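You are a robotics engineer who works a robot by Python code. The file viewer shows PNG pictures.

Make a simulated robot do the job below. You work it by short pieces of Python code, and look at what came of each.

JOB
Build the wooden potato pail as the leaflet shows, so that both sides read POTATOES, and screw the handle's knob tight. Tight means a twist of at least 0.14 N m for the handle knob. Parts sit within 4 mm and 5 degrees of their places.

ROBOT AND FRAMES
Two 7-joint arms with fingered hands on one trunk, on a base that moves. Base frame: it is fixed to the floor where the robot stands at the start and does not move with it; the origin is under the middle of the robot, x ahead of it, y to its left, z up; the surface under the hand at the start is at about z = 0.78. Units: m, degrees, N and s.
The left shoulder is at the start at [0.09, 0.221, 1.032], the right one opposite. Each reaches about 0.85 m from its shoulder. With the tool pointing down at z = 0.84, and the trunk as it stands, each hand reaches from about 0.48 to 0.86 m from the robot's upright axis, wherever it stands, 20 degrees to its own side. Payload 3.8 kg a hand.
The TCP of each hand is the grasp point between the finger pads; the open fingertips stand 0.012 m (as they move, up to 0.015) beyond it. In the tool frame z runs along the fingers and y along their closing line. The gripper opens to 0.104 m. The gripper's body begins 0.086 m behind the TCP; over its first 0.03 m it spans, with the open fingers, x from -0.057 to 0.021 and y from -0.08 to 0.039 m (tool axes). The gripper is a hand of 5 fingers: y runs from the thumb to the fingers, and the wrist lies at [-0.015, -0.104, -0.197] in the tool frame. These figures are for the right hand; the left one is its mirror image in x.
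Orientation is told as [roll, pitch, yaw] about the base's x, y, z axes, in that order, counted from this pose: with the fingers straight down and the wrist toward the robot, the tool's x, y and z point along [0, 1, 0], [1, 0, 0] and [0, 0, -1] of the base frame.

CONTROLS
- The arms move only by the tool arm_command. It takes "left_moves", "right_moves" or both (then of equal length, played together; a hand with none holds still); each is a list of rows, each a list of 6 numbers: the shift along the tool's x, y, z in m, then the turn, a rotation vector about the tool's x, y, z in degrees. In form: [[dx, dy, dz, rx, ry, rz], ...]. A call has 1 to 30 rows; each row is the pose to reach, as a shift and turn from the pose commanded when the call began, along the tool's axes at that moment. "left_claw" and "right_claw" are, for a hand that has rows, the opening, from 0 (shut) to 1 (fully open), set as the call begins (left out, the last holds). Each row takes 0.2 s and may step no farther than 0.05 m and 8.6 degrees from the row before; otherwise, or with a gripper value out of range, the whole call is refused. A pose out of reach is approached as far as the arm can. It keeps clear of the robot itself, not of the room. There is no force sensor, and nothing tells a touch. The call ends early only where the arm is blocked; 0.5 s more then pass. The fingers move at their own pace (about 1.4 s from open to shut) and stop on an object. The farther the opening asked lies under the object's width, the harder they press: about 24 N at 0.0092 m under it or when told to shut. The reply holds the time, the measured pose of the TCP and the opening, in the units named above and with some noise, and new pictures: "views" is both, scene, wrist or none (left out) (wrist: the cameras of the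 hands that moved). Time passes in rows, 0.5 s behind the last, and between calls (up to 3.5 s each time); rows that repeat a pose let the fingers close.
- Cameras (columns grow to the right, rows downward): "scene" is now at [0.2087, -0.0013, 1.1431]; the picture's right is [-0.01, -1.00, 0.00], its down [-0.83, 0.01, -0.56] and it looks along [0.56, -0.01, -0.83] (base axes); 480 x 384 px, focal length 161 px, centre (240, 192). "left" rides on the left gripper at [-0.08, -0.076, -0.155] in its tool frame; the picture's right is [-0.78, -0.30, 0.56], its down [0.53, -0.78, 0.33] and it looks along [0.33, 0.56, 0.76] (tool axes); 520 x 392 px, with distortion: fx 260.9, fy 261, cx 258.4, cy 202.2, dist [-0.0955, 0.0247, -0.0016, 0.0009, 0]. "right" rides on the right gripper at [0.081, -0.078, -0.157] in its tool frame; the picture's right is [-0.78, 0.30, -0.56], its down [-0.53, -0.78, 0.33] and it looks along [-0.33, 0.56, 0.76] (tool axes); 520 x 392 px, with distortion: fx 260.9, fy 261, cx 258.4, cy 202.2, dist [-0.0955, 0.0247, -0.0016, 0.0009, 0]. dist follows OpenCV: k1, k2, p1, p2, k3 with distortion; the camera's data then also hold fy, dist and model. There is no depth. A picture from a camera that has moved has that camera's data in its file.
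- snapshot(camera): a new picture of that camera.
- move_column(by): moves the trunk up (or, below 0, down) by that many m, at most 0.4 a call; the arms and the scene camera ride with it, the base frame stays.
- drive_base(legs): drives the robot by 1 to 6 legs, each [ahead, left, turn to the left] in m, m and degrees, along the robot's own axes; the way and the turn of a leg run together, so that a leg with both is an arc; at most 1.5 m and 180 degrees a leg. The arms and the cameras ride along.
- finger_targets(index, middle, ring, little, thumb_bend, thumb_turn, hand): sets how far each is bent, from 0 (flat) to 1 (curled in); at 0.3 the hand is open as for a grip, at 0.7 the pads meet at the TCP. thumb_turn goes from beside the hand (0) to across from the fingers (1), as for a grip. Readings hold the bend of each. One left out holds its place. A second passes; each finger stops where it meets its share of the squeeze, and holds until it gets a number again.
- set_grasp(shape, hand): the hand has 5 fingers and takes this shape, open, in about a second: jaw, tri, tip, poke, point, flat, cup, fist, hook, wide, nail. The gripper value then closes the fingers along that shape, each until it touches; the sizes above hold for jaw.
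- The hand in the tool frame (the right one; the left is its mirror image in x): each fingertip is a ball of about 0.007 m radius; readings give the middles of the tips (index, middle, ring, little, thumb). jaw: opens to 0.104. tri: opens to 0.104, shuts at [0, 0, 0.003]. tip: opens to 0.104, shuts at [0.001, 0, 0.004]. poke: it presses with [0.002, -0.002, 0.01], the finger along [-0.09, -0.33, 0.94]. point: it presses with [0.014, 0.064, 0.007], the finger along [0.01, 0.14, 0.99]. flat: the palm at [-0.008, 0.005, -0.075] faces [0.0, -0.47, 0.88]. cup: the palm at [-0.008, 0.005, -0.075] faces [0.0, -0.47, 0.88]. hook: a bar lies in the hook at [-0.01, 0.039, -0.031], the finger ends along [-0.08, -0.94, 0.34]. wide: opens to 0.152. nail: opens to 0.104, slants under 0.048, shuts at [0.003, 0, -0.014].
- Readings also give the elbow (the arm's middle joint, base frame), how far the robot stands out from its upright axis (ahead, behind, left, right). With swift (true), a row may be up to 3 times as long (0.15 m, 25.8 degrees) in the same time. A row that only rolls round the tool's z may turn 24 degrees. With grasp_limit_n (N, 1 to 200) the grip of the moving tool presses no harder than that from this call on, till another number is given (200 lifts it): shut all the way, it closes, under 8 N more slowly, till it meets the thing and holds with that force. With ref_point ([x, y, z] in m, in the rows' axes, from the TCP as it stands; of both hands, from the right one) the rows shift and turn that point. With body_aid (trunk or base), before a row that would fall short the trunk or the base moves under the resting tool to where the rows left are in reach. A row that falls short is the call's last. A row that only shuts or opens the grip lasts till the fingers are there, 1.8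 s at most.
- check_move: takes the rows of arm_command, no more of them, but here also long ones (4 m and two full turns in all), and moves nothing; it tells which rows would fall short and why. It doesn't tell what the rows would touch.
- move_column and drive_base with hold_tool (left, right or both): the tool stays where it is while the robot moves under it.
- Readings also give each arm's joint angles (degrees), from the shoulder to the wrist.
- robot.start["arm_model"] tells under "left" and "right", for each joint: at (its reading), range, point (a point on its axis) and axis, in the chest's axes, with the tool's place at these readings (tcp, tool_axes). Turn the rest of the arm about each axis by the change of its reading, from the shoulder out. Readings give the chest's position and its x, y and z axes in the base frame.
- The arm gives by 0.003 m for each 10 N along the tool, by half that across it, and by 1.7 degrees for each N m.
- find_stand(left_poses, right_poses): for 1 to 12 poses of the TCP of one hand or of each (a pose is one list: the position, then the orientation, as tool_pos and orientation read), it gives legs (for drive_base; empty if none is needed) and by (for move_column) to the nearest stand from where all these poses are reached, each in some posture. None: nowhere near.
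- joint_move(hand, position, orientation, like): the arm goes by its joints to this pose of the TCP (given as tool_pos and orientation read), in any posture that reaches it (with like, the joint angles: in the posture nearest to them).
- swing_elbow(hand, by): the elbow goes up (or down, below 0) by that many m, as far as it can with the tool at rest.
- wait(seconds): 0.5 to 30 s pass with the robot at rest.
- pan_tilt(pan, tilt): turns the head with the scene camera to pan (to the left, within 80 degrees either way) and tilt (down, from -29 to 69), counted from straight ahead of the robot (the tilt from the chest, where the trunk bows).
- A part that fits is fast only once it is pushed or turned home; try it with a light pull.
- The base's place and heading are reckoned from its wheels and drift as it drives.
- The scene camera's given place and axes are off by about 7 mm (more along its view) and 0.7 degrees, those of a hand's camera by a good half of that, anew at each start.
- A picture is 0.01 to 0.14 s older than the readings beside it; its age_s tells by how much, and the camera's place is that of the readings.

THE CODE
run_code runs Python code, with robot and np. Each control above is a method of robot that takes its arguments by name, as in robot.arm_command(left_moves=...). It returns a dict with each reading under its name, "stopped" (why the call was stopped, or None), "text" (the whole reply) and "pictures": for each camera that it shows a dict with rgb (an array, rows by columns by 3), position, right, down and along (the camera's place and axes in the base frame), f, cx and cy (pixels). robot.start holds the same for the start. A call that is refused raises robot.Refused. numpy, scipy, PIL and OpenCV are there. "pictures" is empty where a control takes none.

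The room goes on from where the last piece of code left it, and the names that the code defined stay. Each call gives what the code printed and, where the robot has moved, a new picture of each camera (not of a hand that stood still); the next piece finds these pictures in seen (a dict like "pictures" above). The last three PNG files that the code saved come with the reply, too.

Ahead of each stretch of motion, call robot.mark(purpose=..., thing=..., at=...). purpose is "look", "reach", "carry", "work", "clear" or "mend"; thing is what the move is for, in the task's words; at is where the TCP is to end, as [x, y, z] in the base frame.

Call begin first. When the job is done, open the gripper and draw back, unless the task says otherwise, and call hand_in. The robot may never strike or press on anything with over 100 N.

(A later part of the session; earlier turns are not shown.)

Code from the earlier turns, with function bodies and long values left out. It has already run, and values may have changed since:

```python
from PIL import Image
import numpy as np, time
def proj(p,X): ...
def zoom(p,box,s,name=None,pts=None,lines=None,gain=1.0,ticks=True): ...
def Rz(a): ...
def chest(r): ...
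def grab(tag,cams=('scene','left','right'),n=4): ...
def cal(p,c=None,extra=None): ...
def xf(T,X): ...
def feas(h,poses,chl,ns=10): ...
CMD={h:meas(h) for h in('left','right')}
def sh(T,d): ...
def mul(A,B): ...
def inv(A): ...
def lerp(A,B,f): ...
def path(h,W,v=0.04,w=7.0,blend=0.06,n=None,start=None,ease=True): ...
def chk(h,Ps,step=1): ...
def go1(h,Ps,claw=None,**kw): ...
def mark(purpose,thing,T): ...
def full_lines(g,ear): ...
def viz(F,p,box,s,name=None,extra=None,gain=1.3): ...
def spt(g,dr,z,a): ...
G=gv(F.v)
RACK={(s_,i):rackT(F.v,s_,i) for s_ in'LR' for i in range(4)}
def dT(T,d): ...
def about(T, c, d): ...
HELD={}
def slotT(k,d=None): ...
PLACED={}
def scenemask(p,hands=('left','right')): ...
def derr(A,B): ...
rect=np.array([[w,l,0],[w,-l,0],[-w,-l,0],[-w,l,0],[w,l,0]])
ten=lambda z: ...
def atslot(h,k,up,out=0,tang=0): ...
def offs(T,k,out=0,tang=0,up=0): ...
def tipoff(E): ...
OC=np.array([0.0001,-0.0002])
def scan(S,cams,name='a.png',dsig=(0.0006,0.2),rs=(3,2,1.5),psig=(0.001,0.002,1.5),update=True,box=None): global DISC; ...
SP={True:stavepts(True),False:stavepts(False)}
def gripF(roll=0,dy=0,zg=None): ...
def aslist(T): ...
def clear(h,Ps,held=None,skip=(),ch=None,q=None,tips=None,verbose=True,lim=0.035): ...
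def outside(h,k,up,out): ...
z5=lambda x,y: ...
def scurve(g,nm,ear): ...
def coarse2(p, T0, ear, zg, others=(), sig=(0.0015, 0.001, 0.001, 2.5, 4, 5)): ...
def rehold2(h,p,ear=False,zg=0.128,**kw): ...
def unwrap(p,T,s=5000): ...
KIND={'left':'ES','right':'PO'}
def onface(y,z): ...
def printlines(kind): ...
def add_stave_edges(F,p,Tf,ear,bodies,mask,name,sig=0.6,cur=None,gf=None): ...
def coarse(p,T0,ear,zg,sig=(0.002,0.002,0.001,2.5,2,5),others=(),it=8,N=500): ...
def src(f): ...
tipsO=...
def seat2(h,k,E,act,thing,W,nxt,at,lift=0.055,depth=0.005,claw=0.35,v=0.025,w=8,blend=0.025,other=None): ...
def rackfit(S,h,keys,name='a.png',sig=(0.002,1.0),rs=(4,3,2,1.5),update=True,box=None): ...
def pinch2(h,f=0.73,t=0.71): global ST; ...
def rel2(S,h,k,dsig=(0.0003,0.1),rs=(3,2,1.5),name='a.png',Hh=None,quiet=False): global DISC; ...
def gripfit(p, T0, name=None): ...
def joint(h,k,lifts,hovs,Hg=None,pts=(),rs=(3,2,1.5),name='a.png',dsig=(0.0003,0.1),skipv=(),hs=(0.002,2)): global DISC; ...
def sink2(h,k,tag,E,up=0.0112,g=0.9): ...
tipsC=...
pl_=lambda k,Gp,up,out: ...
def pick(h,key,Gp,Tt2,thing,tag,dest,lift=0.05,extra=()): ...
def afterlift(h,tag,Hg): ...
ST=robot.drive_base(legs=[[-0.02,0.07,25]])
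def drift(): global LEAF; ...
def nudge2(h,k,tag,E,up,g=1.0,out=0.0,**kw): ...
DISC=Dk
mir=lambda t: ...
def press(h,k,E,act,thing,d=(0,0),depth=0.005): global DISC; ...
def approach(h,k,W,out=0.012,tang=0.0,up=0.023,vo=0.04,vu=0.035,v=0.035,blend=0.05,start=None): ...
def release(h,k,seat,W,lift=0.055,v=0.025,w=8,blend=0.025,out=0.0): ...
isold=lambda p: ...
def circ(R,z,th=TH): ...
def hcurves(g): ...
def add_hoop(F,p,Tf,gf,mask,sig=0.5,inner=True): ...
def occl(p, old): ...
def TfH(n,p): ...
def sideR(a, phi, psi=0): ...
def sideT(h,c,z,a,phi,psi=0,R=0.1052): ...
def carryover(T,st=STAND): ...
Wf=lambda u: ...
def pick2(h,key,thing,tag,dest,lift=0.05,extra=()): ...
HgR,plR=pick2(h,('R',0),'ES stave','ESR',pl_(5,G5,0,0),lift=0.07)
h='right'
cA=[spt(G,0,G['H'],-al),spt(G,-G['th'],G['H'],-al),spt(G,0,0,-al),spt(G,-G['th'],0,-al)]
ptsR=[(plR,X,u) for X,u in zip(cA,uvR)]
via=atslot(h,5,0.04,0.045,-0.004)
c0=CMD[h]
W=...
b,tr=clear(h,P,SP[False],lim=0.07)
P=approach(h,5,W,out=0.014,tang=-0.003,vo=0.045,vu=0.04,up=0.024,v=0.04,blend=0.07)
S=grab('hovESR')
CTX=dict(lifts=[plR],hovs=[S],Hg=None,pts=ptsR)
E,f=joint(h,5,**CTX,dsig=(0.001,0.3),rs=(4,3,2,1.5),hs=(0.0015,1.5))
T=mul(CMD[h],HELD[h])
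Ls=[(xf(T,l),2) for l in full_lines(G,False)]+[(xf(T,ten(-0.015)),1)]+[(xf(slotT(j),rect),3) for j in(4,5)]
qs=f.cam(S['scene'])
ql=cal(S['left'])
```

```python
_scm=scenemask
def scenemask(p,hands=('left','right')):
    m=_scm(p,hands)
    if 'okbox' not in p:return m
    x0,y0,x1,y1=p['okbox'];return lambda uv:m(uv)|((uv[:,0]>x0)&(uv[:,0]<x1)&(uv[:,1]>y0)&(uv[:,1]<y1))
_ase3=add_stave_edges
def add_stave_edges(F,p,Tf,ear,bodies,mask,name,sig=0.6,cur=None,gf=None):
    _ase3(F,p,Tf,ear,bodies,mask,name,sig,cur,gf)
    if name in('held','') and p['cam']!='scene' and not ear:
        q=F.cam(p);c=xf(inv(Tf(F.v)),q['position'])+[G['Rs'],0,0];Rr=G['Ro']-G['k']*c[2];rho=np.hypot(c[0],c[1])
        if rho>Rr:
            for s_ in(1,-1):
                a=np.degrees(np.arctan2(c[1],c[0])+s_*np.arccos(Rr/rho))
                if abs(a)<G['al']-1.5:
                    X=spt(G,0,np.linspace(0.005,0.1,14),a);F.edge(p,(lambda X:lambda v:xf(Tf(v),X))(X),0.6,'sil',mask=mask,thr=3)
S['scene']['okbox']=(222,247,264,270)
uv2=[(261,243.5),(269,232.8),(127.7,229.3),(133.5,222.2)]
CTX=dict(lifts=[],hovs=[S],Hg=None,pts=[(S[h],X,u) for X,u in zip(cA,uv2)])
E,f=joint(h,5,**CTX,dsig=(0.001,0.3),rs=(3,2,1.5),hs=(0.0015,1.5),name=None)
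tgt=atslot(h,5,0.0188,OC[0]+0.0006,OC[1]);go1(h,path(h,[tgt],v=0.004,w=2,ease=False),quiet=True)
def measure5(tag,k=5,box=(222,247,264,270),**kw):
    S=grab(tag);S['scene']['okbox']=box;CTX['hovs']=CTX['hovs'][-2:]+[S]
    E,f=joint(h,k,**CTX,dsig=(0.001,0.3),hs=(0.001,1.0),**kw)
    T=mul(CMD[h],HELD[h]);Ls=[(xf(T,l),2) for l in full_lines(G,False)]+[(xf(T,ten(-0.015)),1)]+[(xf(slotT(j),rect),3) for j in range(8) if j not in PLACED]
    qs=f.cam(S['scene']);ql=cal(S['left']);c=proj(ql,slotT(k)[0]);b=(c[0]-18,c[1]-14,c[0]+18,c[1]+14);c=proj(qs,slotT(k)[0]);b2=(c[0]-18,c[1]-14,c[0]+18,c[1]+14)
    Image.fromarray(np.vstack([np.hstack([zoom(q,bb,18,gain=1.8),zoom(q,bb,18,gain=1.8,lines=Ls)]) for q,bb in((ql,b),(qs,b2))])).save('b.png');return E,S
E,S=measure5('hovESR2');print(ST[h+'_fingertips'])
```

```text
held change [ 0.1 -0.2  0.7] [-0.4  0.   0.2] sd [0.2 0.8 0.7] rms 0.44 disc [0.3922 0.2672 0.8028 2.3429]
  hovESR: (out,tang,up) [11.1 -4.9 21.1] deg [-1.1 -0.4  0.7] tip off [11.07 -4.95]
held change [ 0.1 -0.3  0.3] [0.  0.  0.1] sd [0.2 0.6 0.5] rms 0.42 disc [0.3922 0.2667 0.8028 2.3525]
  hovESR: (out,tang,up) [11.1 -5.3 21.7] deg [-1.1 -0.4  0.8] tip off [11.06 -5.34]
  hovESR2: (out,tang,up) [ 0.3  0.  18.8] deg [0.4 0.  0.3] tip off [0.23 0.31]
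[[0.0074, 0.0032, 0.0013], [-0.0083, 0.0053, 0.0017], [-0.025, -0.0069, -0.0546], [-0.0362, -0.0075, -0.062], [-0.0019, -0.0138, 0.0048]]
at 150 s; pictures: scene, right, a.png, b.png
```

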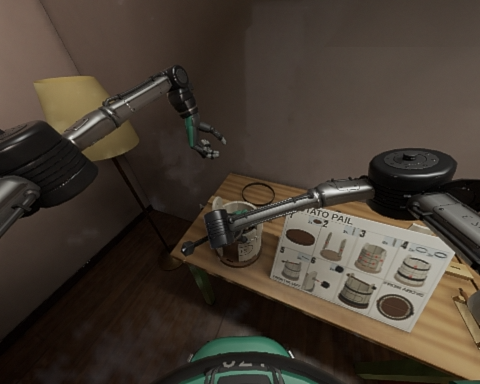

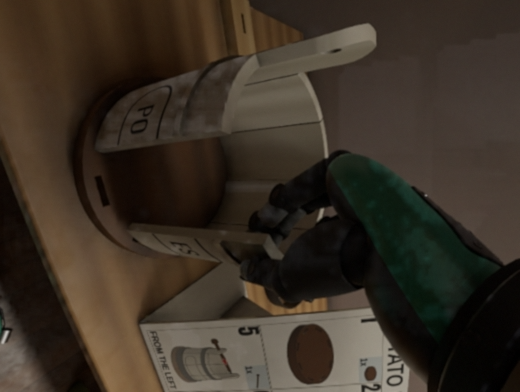

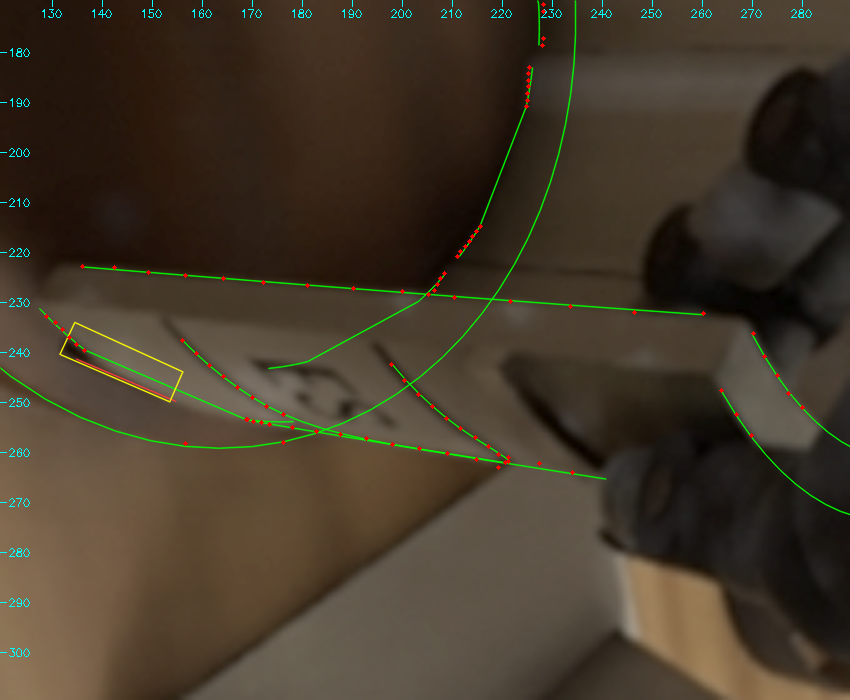

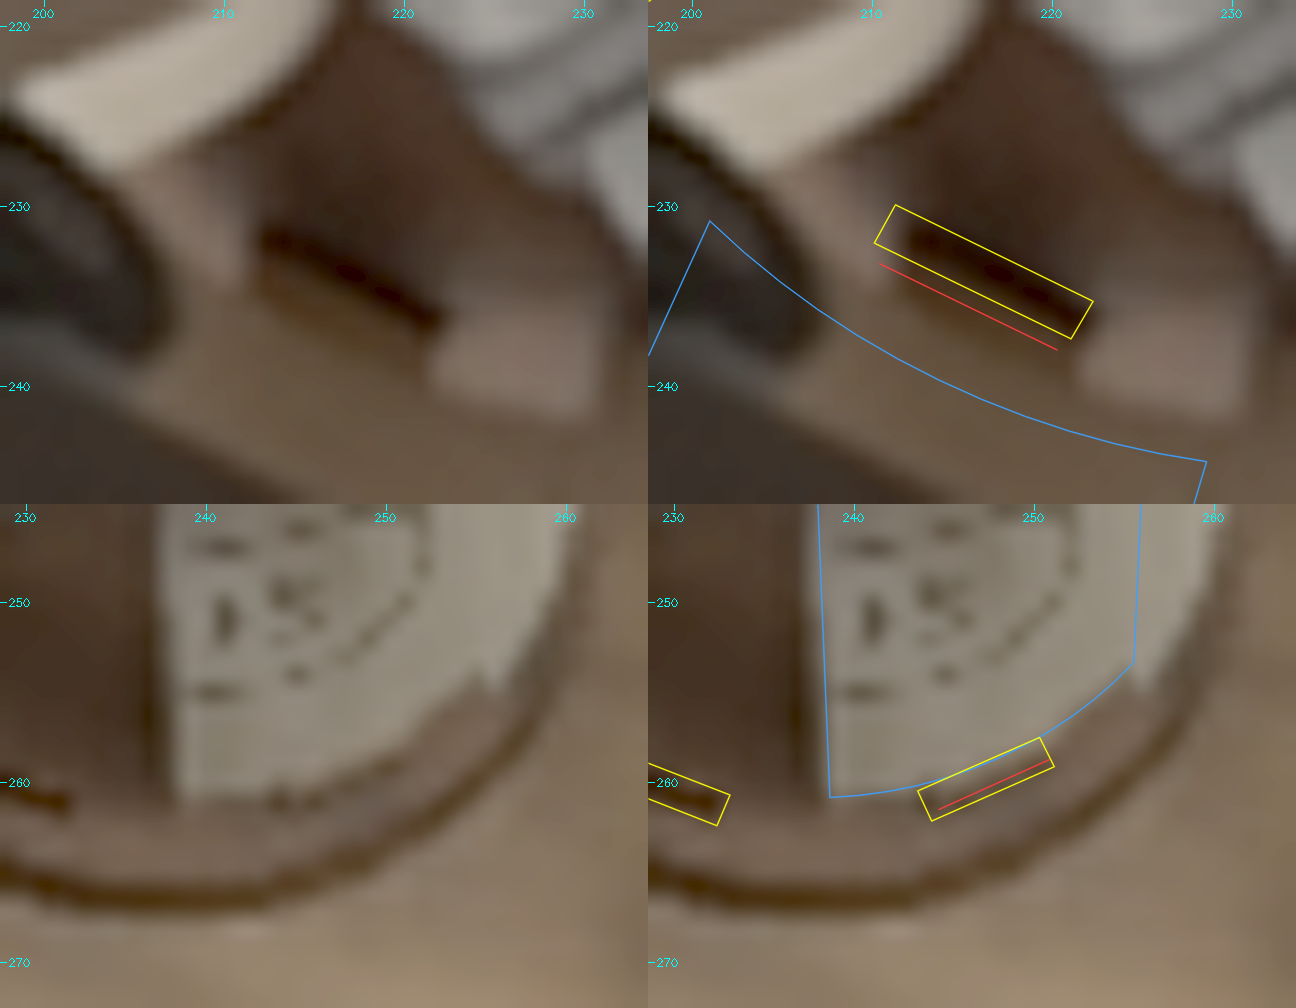

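```python
def sink3(h,k,tag,E,up=0.0108,g=0.8,box=None):
    global DISC
    d=OC-tipoff(E);tgt=offs(CMD[h],k,d[0]*g,d[1]*g,up-E[0][2]);a=offs(CMD[h],k,d[0]*g,d[1]*g,-0.001)
    go1(h,[a,lerp(a,tgt,.25),lerp(a,tgt,.5),lerp(a,tgt,.75),tgt],quiet=True)
    S=grab(tag)
    if box:S['scene']['okbox']=box
    Dk=DISC.copy();E,f=joint(h,k,[],[S],hs=(0.0015,1.0));DISC=Dk;act=CMD[h];CMD[h]=tgt;print('fit vs cmd',derr(act,tgt));return E,act,S
E,act,S=sink3(h,5,'sinkESR',E,box=(222,247,264,270));print(ST[h+'_fingertips'])
ql=cal(S['left']);c=proj(ql,slotT(5)[0]);Image.fromarray(zoom(ql,(c[0]-18,c[1]-14,c[0]+18,c[1]+14),18,gain=1.8)).save('b.png')
```

```text
held change [ 0.2 -0.1  0.2] [-0.1  0.  -0. ] sd [0.3 0.8 0.7] rms 0.42 disc [0.3922 0.2667 0.8029 2.346 ]
  sinkESR: (out,tang,up) [-0.3 -1.1 11.5] deg [0.3 0.1 0.3] tip off [-0.42 -0.86]
fit vs cmd (array([-0.1,  0.7,  0.6]), array([ 0.01, -0.03, -0.02]))
[[0.0074, 0.0032, 0.0013], [-0.0083, 0.0053, 0.0017], [-0.025, -0.0069, -0.0546], [-0.0362, -0.0075, -0.062], [-0.0019, -0.0138, 0.0048]]
at 151 s; pictures: scene, right, a.png, b.png
```

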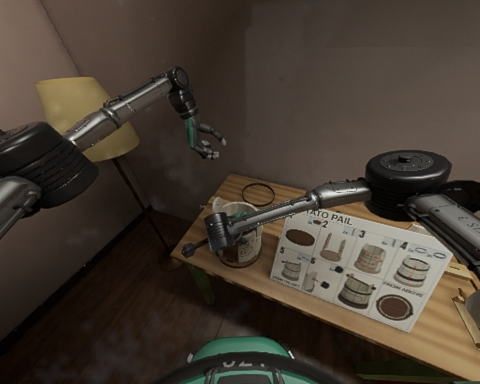

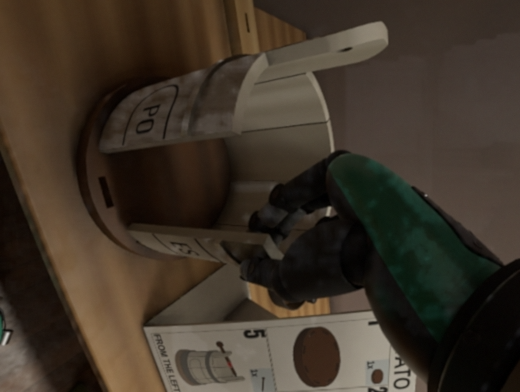

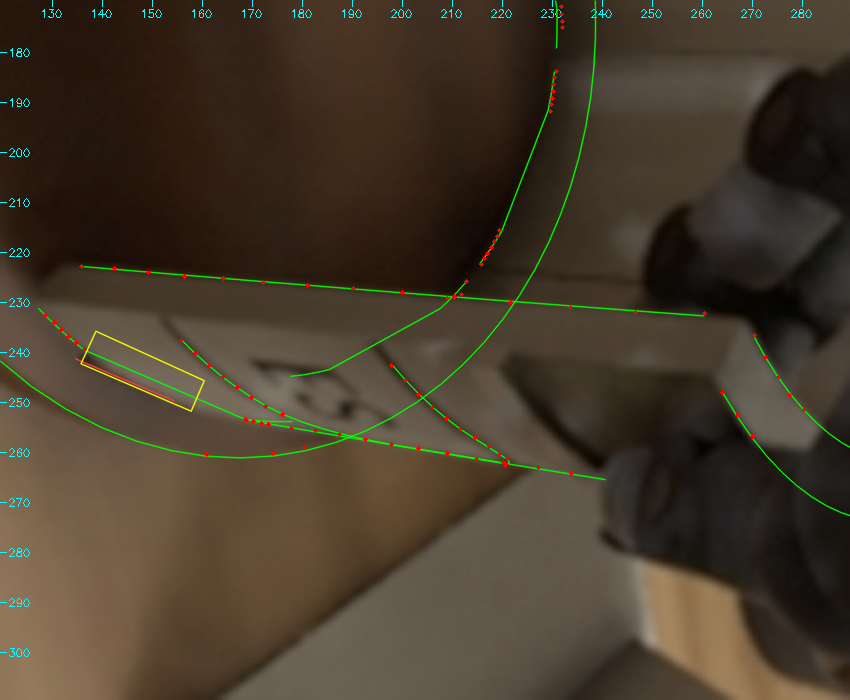

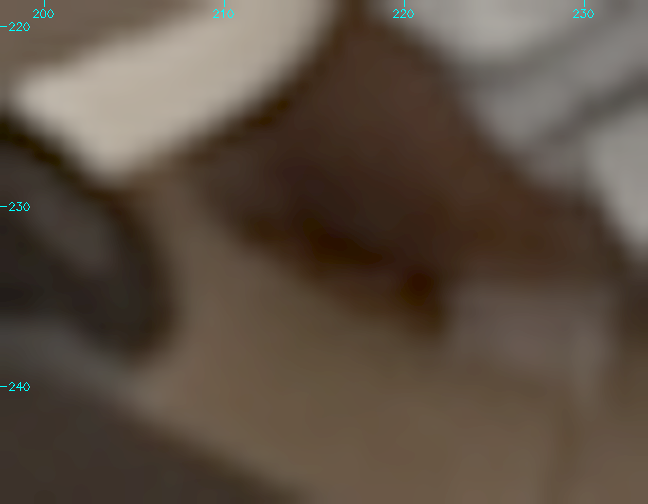

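```python
seat,E2=press(h,5,E,act,'ES stave',d=(0.0002,0.0005))
PLACED[5]=dict(ear=False);old=HELD[h]
for roll in(0,-5,-10):
    Gp=gripF(roll);g=mul(RACK['R',1],Gp);m,q=feas(h,[aslist(g)],[chest(ST)]);print(roll,'rack',np.round(m),end=' ')
    clear(h,[sh(g,[0,0,0.03]),g],None,q=q[0,0],tips=mir(tipsO),lim=0.05,skip=('rackR1',))
    for pit in(-6,4.5):
        HELD[h]=about(inv(Gp),[0,0,0.131],np.radians([0,0,0,0,pit,0]))
        Ps=[outside(h,4,0.035,0.04),outside(h,4,0.02,0.01),outside(h,4,0.02,0),outside(h,4,-0.004,0)]
        m,q=feas(h,[aslist(Ps[0]),aslist(Ps[-1])],[chest(ST)],ns=20);print('   ',pit,np.round(m),end=' ')
        clear(h,Ps,None,tips=mir(tipsC),lim=0.05)
HELD[h]=old
G4=gripF(-5);g=mul(RACK['R',1],G4);pre=sh(g,[0,0,0.05])
Wf=lambda u:[(u[0]+[-0.02,-0.03,0.06],lerp(u,pre,0.1)[1]),(np.array([0.40,0.0,1.12]),lerp(u,pre,0.4)[1]),(np.array([0.58,-0.27,1.11]),lerp(u,pre,0.85)[1]),pre,sh(g,[0,0,0.03])]
PR=release(h,5,seat,Wf,lift=0.05,v=0.04,blend=0.03,out=0.002);b,tr=clear(h,PR,tips=mir(tipsO),lim=0.06);print(chk(h,PR))
```

```text
in slot frame (out,tang,up) mm [-0.1 -1.1  1.7] deg [0.1 0.4 0.4] | shift in hand [ 0.3 -0.9  1.6] [-0.4  0.1  0.3] | disc moved [-0.1  0.1  0.2] -0.02 | rms 0.49 med 0.25 sd [0.4 1.  1. ]
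   placed 2 [0.1 0.  0.1] [-0.   0.2  0.6]   placed 6 [-0. -0. -0.] [0. 0. 0.]   placed 1 [ 0.1 -0.   0.2] [-0.   0.2  0. ]   placed 0 [ 0.3 -0.1  0.4] [-0.2 -0.   0.5]   placed 7 [-0.  0. -0.] [ 0.  -0.  -0.1]   placed 3 [-0.2 -0.2  0.2] [ 0.5 -0.1  0.1]
0 rack [[53.]] right 2 rows; ik err 0.0 q end [ 32.  94. -59.  82.  85. -27.  20.] | leaf-cam 45@1
    -6 [[18. 14.]] right 4 rows; ik err 0.0 q end [  78.   11. -105.  107.   36. -102.  123.] | slot5-f3 10@3, slot3-f0 15@3, slot6-f3 32@3
    4.5 [[29. 29.]] right 4 rows; ik err 0.0 q end [  78.   15. -100.  105.   44.  -95.  117.] | slot5-f3 7@3, slot3-f0 15@2, slot6-f3 22@3
-5 rack [[54.]] right 2 rows; ik err 0.0 q end [ 57.  93. -82.  79.  98. -27.   9.] | leaf-cam 50@1
    -6 [[24. 15.]] right 4 rows; ik err 0.0 q end [  76.   14. -104.  110.   31.  -99.  125.] | slot5-f3 7@3, slot3-f0 15@2, slot6-f3 27@3
    4.5 [[29. 33.]] right 4 rows; ik err 0.0 q end [ 76.  18. -99. 109.  40. -93. 120.] | slot5-f3 3@3, slot3-f0 15@2, slot6-f3 17@3
-10 rack [[52.]] right 2 rows; ik err 0.0 q end [ 67.  93. -93.  76. 112. -27.  -3.] | 
    -6 [[23. 24.]] right 4 rows; ik err 0.0 q end [  74.   18. -103.  113.   26.  -97.  126.] | slot5-f3 4@3, slot3-f0 15@2, slot6-f3 23@3
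    4.5 [[25. 29.]] right 4 rows; ik err 0.0 q end [ 74.  21. -99. 112.  36. -90. 122.] | slot5-f3 -1@3, slot6-f3 13@3, slot3-f0 15@2
right 26 rows; ik err 0.0 q end [  87.   96. -105.   81.   93.  -33.   10.] | slot5-thb 6@2, rackR1-f1 10@25, slot6-f3 11@0, slot3-f0 31@0, leaf-thb2 52@22, slot2-f0 59@2, slot7-f1 59@3
every row is in reach
right fingertips at the last pose, as now bent (base frame): [[0.609, -0.33, 0.962], [0.613, -0.346, 0.961], [0.602, -0.368, 1.015], [0.601, -0.381, 1.021], [0.594, -0.341, 0.958]]
at 153 s; pictures: scene, right, b.png
```

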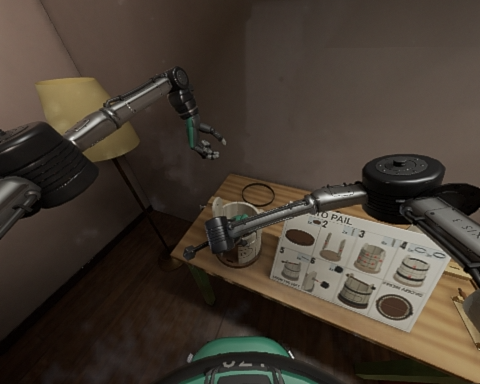

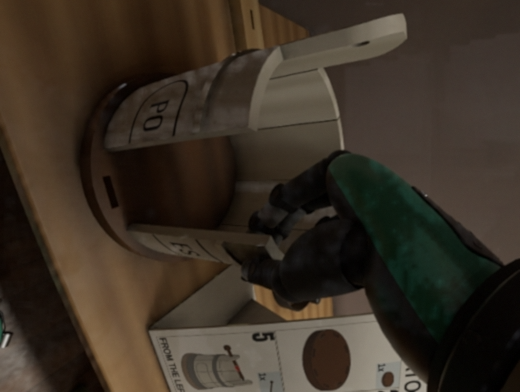

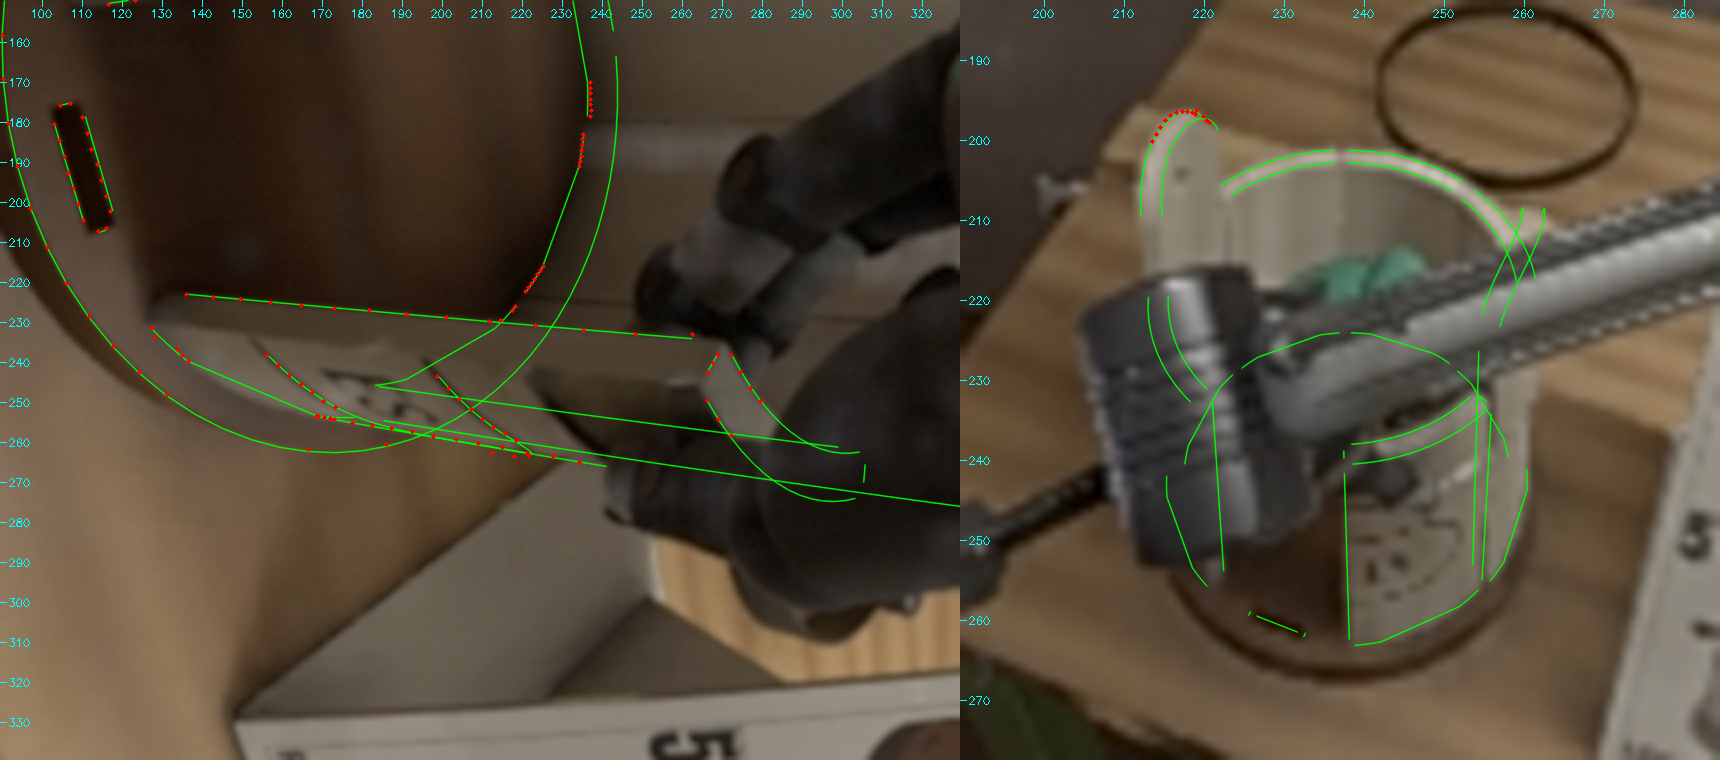

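```python
G4=gripF(0);g=mul(RACK['R',1],G4);pre=sh(g,[0,0,0.05])
PR=release(h,5,seat,Wf,lift=0.05,v=0.04,blend=0.03,out=0.003);b,tr=clear(h,PR,tips=mir(tipsO),lim=0.06)
mark('reach','TATO stave',g);go1(h,PR,claw=0.35)
KIND[h]='TATO';S=grab('preTATOR');f=scan(S,['scene'],name='b.png',dsig=(0.001,0.3),update=False)
def rackfit2(S,h,key,**kw):
    f,Tt2=rackfit(S,h,[key],update=False,**kw);RACK[key]=dT(RACK[key],f.v['r%s%d'%key]);return Tt2
TtR=rackfit2(S,h,('R',1),sig=(0.003,1.0),rs=(6,4,3,2,1.5),box=(90,170,330,340))
```

```text
right 26 rows; ik err 0.0 q end [  87.   96. -104.   84.   81.  -35.   18.] | slot5-thb 6@2, rackR1-f1 11@25, slot6-f3 11@0, slot3-f0 31@0, leaf-thb2 52@22, slot2-f0 59@2, slot7-f1 59@3
t 158.4 stopped None base [-0.036, 0.0632, 25.1] chest [-0.0523, 0.0552, 1.2714]
  right [0.6064, -0.3398, 0.9625] [-0.2, 0.2, 1.9] open 0.0367 err mm [-3.5 -3.   0.6] deg [-0.2  0.2 -0.3] q [95.5, 97.5, -111.3, 85.5, 79.6, -36.4, 17.9]
disc [0.3923 0.2669 0.8029 2.3292] moved [0.1 0.3 0. ] -0.02 rms 0.64
  slot 0 [0.4 0.1 1.4] [-2.3  1.3  0.9] sd z 1.5
  slot 1 [ 0.1  0.3 -0.1] [-0.6  2.6 -0.5] sd z 1.5
  slot 2 [ 0.1  0.1 -0.1] [-0.2  0.5  0.3] sd z 1.7
  slot 3 [-0.1 -0.5  1.3] [-1.   0.7  1.7] sd z 1.8
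  slot 5 [-0.4 -0.3  0.3] [ 0.4 -0.3  0.7] sd z 1.8
  slot 6 [ 0.3 -0.2 -0.5] [ 0.6 -0.1 -0.5] sd z 1.8
  slot 7 [ 0.4 -0.2 -0. ] [ 1.9 -0.4 -1.2] sd z 1.7
('R', 1) [ 0.1  1.  -0.1] [ 0.2 -0.1  0.9]
rms 0.77 tool vs cmd (array([-5.2, -2.2, -0.6]), array([-0.21,  0.25, -0.2 ]))
at 158 s; pictures: scene, right, b.png, a.png
```

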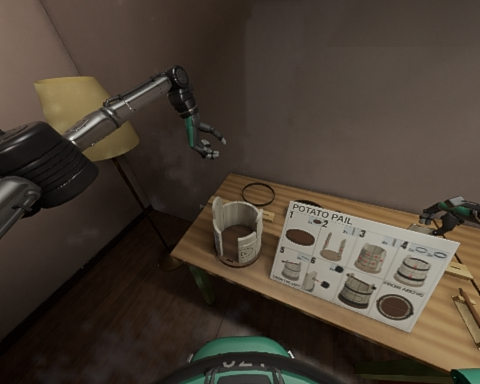

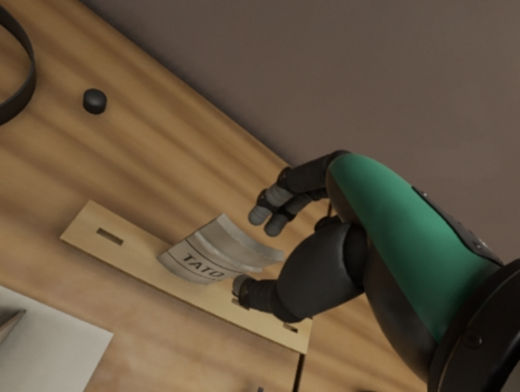

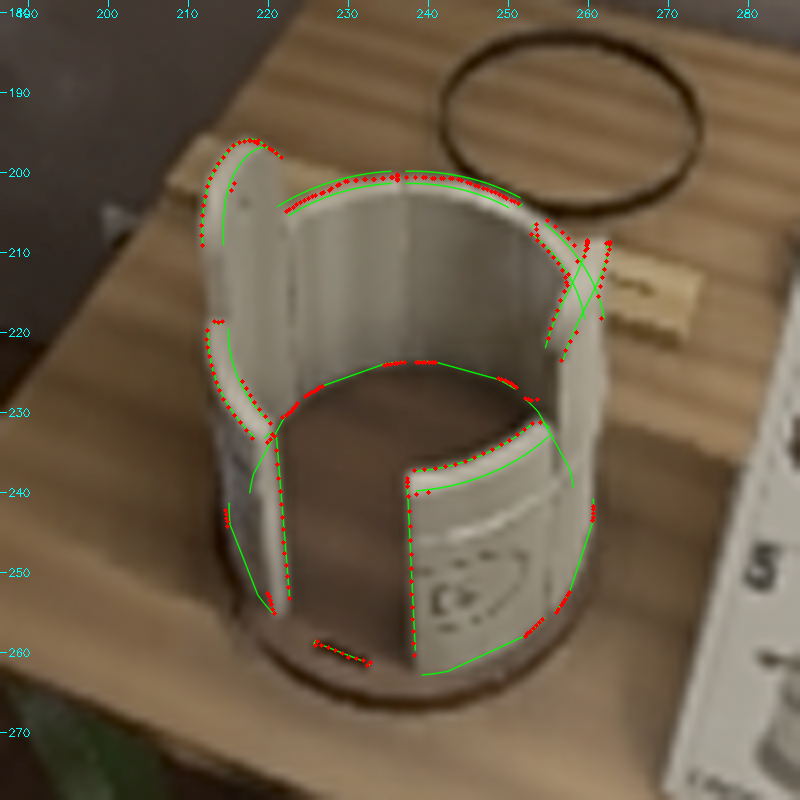

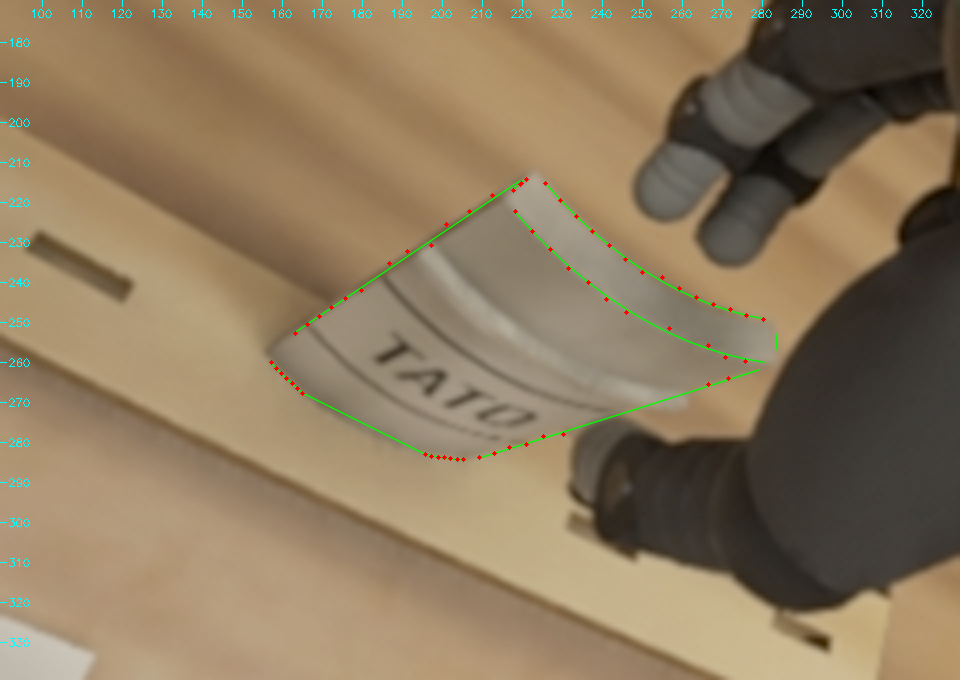

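```python
g=mul(RACK['R',1],G4);CMD[h]=TtR;go1(h,path(h,[g],v=0.010),quiet=True)
pinch2.__defaults__=(0.72,0.72)
HgR,plR=pick2(h,('R',1),'TATO stave','TATOR',pl_(4,G4,0,0),lift=0.07)
```

```text
right [0.67, 0.68, 0.95, 0.96, 0.69, 1.0] 0.0053 [[0.007, 0.0099, 0.0046], [-0.0121, 0.0106, 0.0035], [-0.025, -0.0069, -0.0546], [-0.0362, -0.0075, -0.062], [0.002, -0.0098, 0.0032]]
t 163.3 stopped None base [-0.036, 0.0632, 25.1] chest [-0.0523, 0.0552, 1.2714]
  right [0.6138, -0.3373, 1.0018] [0.0, -0.3, 3.0] open 0.0053 err mm [ 3.7 -0.   0. ] deg [ 0.2 -0.4 -0. ] q [95.9, 98.1, -105.0, 85.6, 81.7, -42.2, 13.9]
coarse shift [1.8 2.6 0.8] rot in hand [ 1.3 -2.3 -1.4]
tcp on stave: grip [ -6.3  -0.7 129.7] now [ -4.4  -0.5 129.2] [ 1.3 -2.3 -1.3] 0.58 [[0.0069, 0.0118, 0.0048], [-0.0117, 0.0107, 0.0033], [-0.025, -0.0069, -0.0546], [-0.0362, -0.0075, -0.062], [0.0008, -0.0071, 0.0026]]
at 163 s; pictures: scene, right, a.png
```

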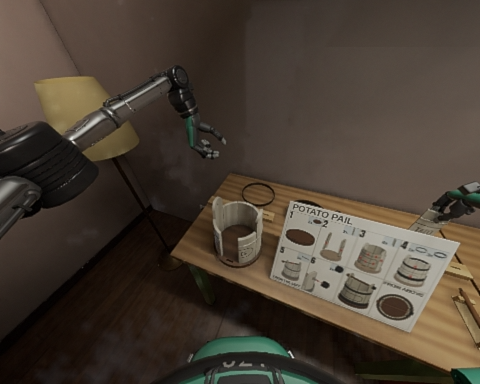

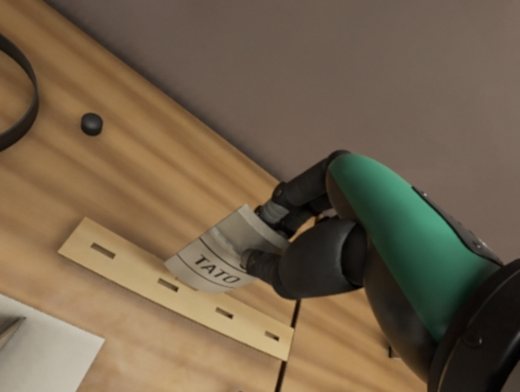

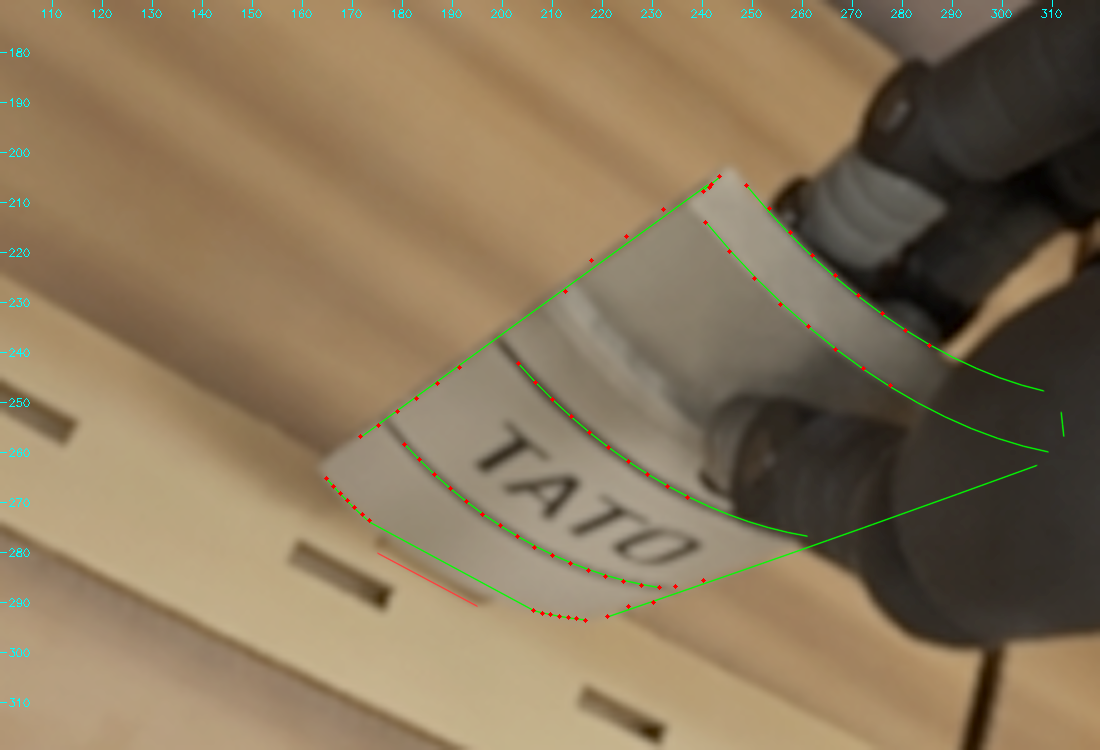

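```python
via=atslot(h,4,0.045,0.05);c0=CMD[h]
W=[(np.array([0.60,-0.27,1.21]),lerp(c0,via,0.2)[1]),(np.array([0.44,-0.06,1.23]),lerp(c0,via,0.55)[1]),(np.array([0.30,0.13,1.10]),lerp(c0,via,0.9)[1]),(np.array([0.255,0.22,1.01]),via[1])]
P=approach(h,4,W,out=0.02,vo=0.05,vu=0.035,up=0.025,v=0.04,blend=0.07);b,tr=clear(h,P,SP[False],lim=0.07);r=chk(h,P+[atslot(h,4,0.018),atslot(h,4,-0.004)]);print(r);print(np.round([t[0] for t in tr[::4]]))
```

```text
right 31 rows; ik err 0.0086 q end [  91.    9. -109.  112.   49.  -96.  130.] | slot3-held 13@30, slot5-held 13@30, slot5-f1 18@30, slot3-f0 19@30, slot6-f3 49@30, leaf-held 53@10, slot6-held 60@19, slot2-f0 64@30
right hand would fall short: row 16 (row 16: joint 4 at its end (1 is at the shoulder); short by 0.02 m and 0.0 degrees; another posture of the arm reaches the last pose; with body_aid the robot looks for a place from which the rows are in reach)
right fingertips at the last pose, as now bent (base frame): [[0.321, 0.272, 0.926], [0.321, 0.253, 0.927], [0.302, 0.238, 0.985], [0.301, 0.225, 0.991], [0.302, 0.265, 0.927]]
[[  95.   99. -102.   88.   80.  -45.   15.]
 [ 100.   98.  -85.   94.   78.  -68.   19.]
 [ 103.   96.  -75.  114.   76.  -84.   38.]
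 [ 103.   87.  -71.  134.   76.  -96.   64.]
 [  99.   63.  -77.  143.   69. -105.   95.]
 [  98.   32.  -95.  139.   59. -108.  124.]
 [  93.   11. -106.  121.   53. -102.  133.]
 [  92.   10. -109.  115.   51.  -98.  131.]]
at 163 s; pictures: scene
```

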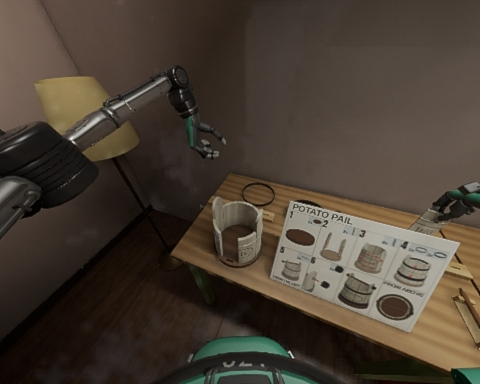

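```python
R0_=c0[1]
W=[(np.array([0.61,-0.26,1.21]),Rz(10)@R0_),(np.array([0.47,-0.01,1.23]),Rz(32)@R0_),(np.array([0.33,0.16,1.16]),Rz(25)@R0_),(np.array([0.26,0.24,1.03]),Rz(6)@via[1])]
P=approach(h,4,W,out=0.02,vo=0.05,vu=0.035,up=0.025,v=0.04,blend=0.07);b,tr=clear(h,P,SP[False],lim=0.07);r=chk(h,P+[atslot(h,4,0.018),atslot(h,4,-0.004)]);print(r);print(np.round([t[0] for t in tr[::4]]))
if r.startswith('every') and min(v[0] for v in b.values())>0.01:
    mark('carry','TATO stave',atslot(h,4,0));go1(h,P);print(ST[h+'_fingertips'])
    S=grab('hovTATOR');CTX=dict(lifts=[plR],hovs=[S],Hg=None)
    E,f=joint(h,4,**CTX,dsig=(0.001,0.3),rs=(4,3,2,1.5),hs=(0.001,1.0))
```

```text
right 31 rows; ik err 0.0 q end [  90.    9. -109.  112.   49.  -96.  129.] | slot3-held 13@30, slot5-held 13@30, slot5-f1 18@30, slot3-f0 19@30, leaf-held 43@14, slot6-held 46@18, slot6-f3 49@30, slot2-f0 64@30
every row is in reach
right fingertips at the last pose, as now bent (base frame): [[0.321, 0.272, 0.926], [0.321, 0.253, 0.927], [0.302, 0.238, 0.985], [0.301, 0.225, 0.991], [0.302, 0.265, 0.927]]
[[  95.   99. -102.   88.   81.  -45.   14.]
 [ 101.   96.  -85.   91.   83.  -67.   10.]
 [ 104.   92.  -77.  106.   85.  -78.   18.]
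 [ 104.   82.  -74.  121.   86.  -81.   32.]
 [ 103.   64.  -78.  134.   75.  -87.   65.]
 [ 101.   33.  -92.  134.   61.  -96.  104.]
 [  94.   11. -105.  120.   53. -100.  129.]
 [  92.   10. -108.  115.   50.  -97.  129.]]
t 170.5 stopped None base [-0.036, 0.0632, 25.1] chest [-0.0523, 0.056, 1.2715]
  right [0.2896, 0.2639, 0.9577] [1.4, -2.4, 3.6] open 0.005 err mm [3.4 1.1 0.7] deg [ 0.1 -0.  -0. ] q [90.1, 10.0, -108.9, 112.1, 48.4, -96.3, 128.8]
[[0.0069, 0.0118, 0.0048], [-0.0117, 0.0107, 0.0033], [-0.025, -0.0069, -0.0546], [-0.0362, -0.0075, -0.062], [0.0008, -0.0071, 0.0026]]
held change [-0.1 -0.  -0. ] [-0.1 -0.2 -0.4] sd [0.4 0.3 0.7] rms 0.5 disc [0.3922 0.2664 0.8028 2.4028]
  hovTATOR: (out,tang,up) [17.5 -0.5 25.2] deg [-0.2 -0.1 -0.5] tip off [17.45 -0.39]
at 170 s; pictures: scene, right, a.png
```

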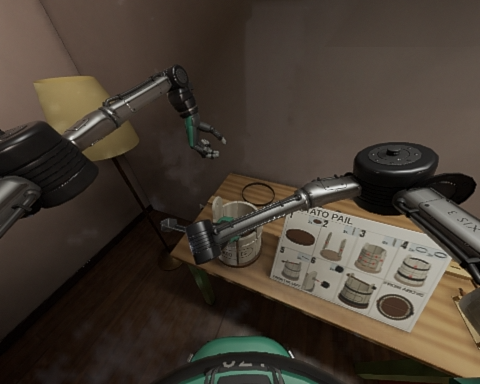

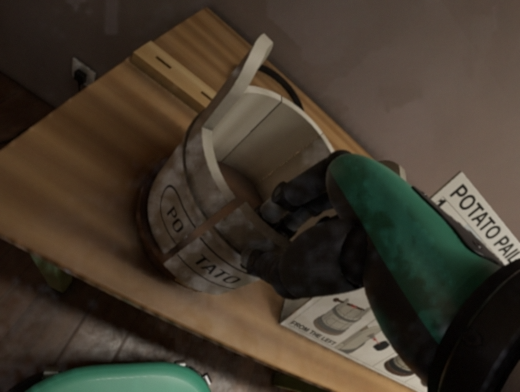

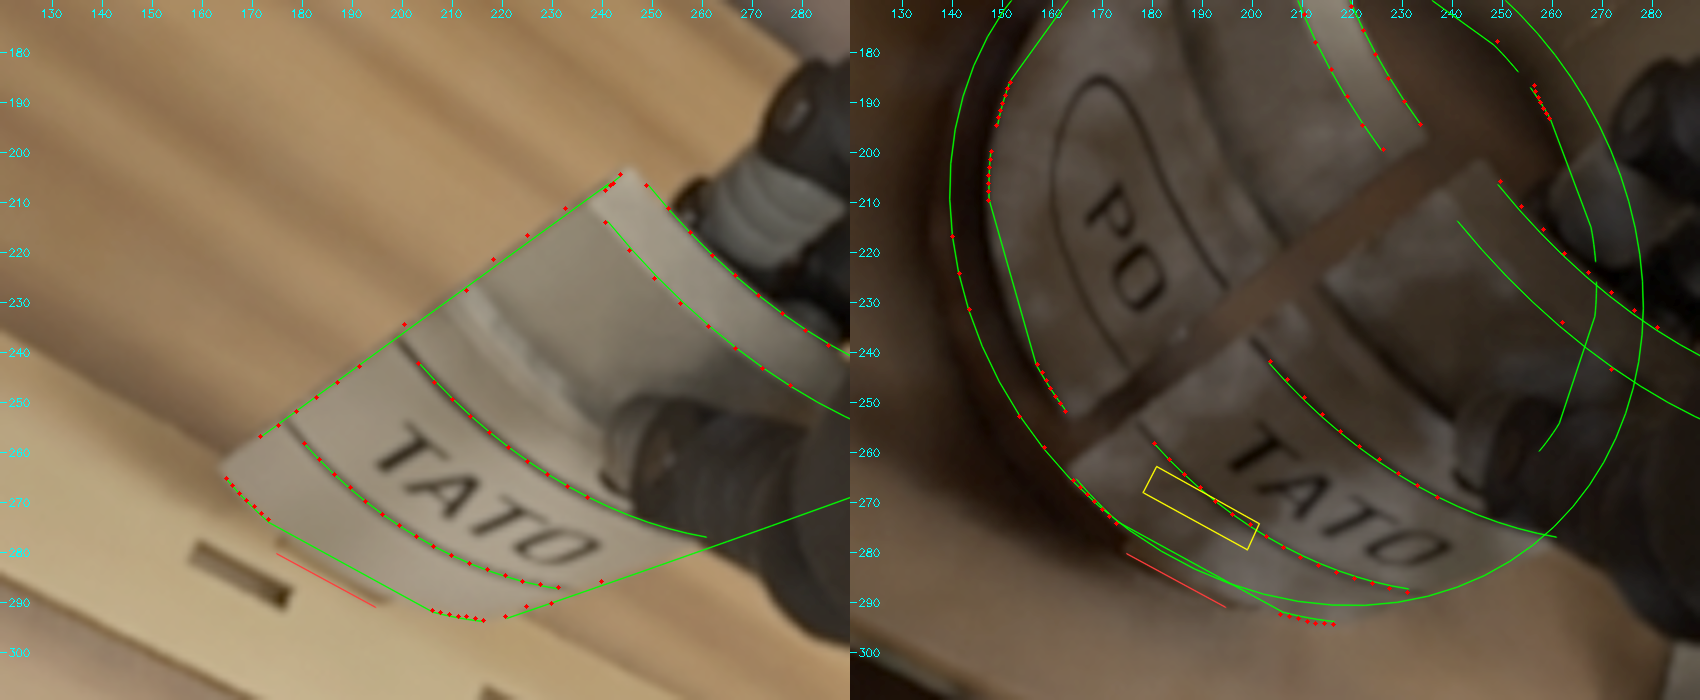

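```python
E,S=nudge2(h,4,'hovTATOR2',E,0.0188,out=0.0007,dsig=(0.001,0.3),hs=(0.001,1.0));print(ST[h+'_fingertips'])
```

```text
held change [-0.2  0.3 -0.2] [-0.1 -0.2 -0.2] sd [0.4 0.2 0.6] rms 0.46 disc [0.3926 0.2663 0.8027 2.4933]
  hovTATOR: (out,tang,up) [17.9 -0.9 24.9] deg [-0.3 -0.2 -0.8] tip off [17.87 -0.73]
  hovTATOR2: (out,tang,up) [-0.7 -0.8 20.5] deg [-0.3 -0.3 -0.9] tip off [-0.72 -0.7 ]
[[0.0069, 0.0118, 0.0048], [-0.0117, 0.0107, 0.0033], [-0.025, -0.0069, -0.0546], [-0.0362, -0.0075, -0.062], [0.0008, -0.0071, 0.0026]]
at 172 s; pictures: scene, right, a.png, b.png
```

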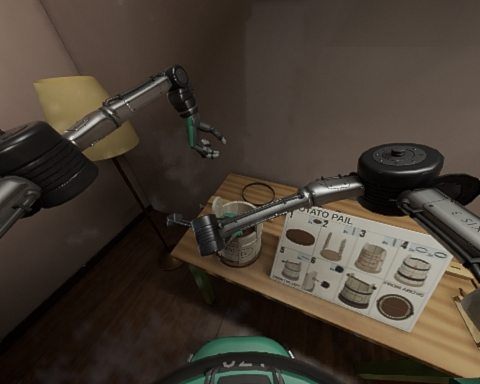

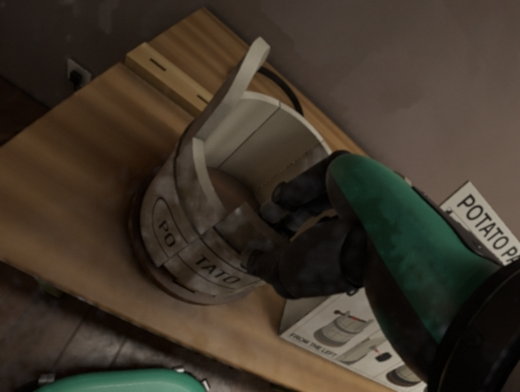

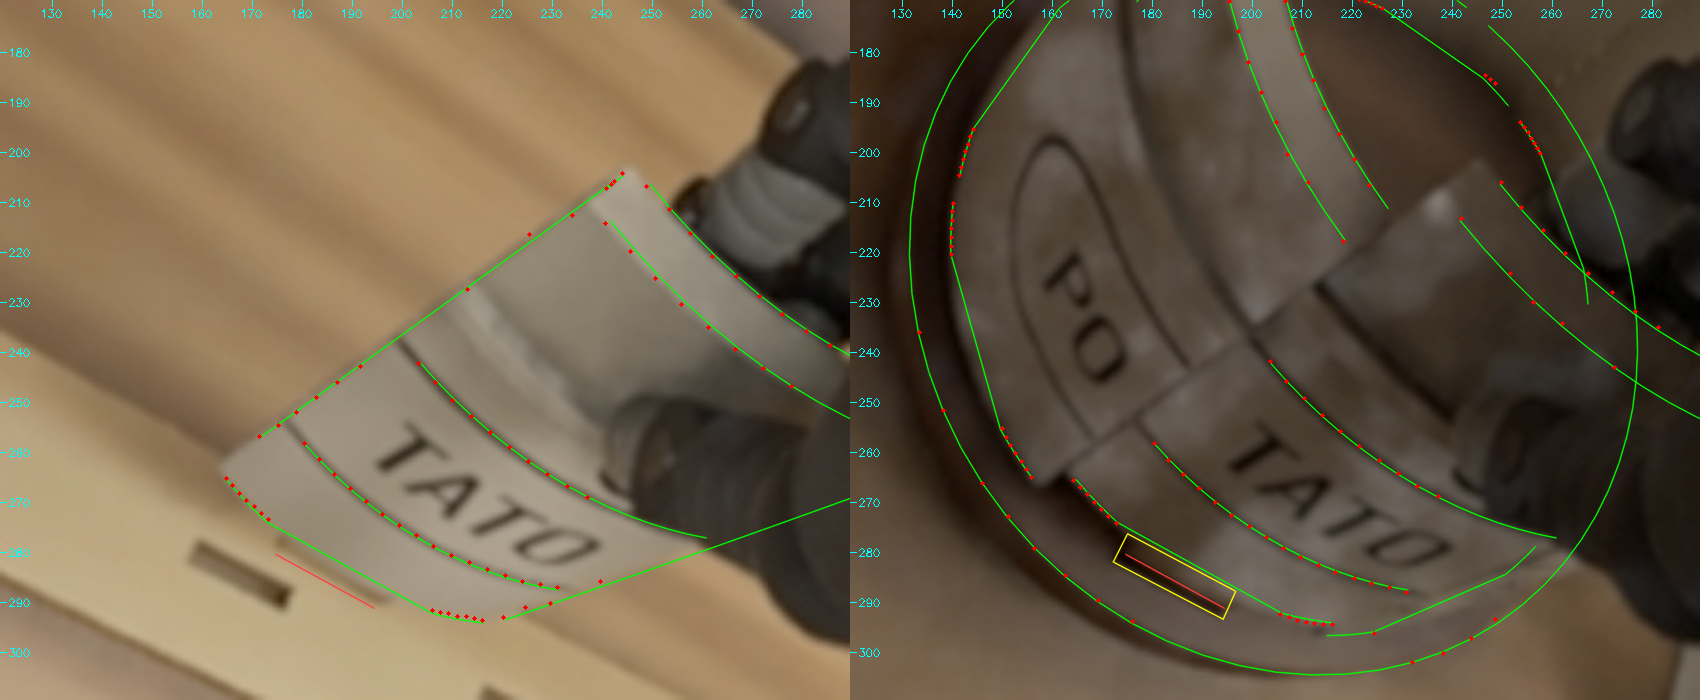

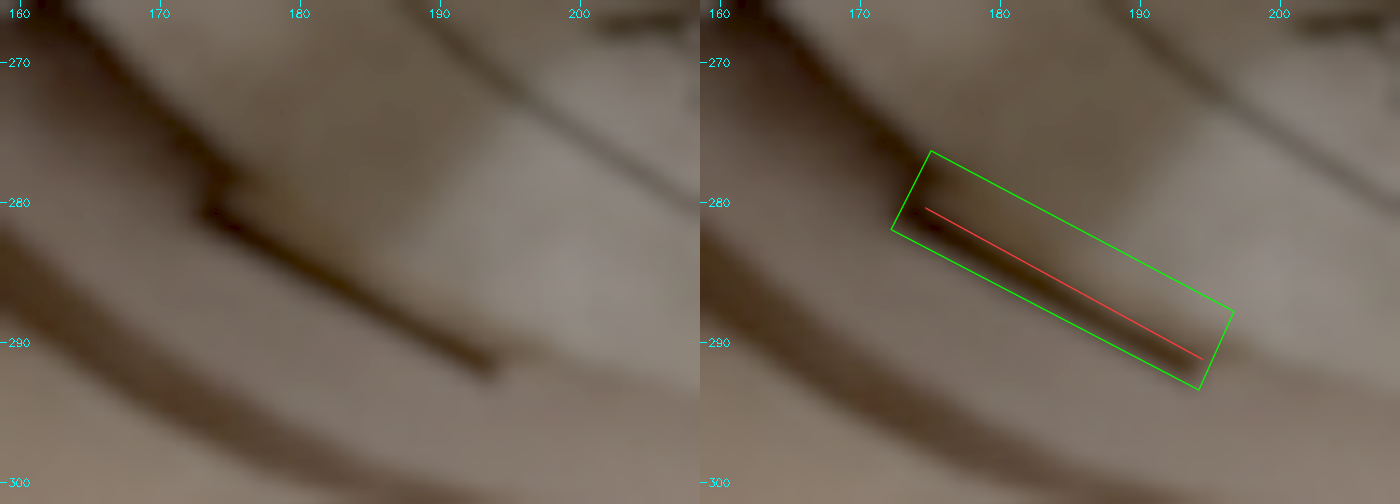

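```python
E,act,S=sink3(h,4,'sinkTATOR',E,g=0.85);print(ST[h+'_fingertips'])
Image.fromarray(zoom(S[h],(140,240,240,320),9,gain=1.9)).save('b.png')
```

```text
held change [ 1.  -0.6  0.6] [-1.3  0.2  0.2] sd [0.8 1.2 1.2] rms 0.44 disc [0.3926 0.2663 0.8028 2.4929]
  sinkTATOR: (out,tang,up) [ 1.6 -4.2 11.1] deg [-1.7 -0.  -0.6] tip off [ 1.47 -4.4 ]
fit vs cmd (array([-1.4,  0.1, -0.3]), array([ 0.09, -0.08,  0.1 ]))
[[0.0061, 0.0086, 0.0037], [-0.0112, 0.0091, 0.0031], [-0.025, -0.0069, -0.0546], [-0.0362, -0.0075, -0.062], [-0.0005, -0.0108, 0.0033]]
at 173 s; pictures: scene, right, a.png, b.png
```

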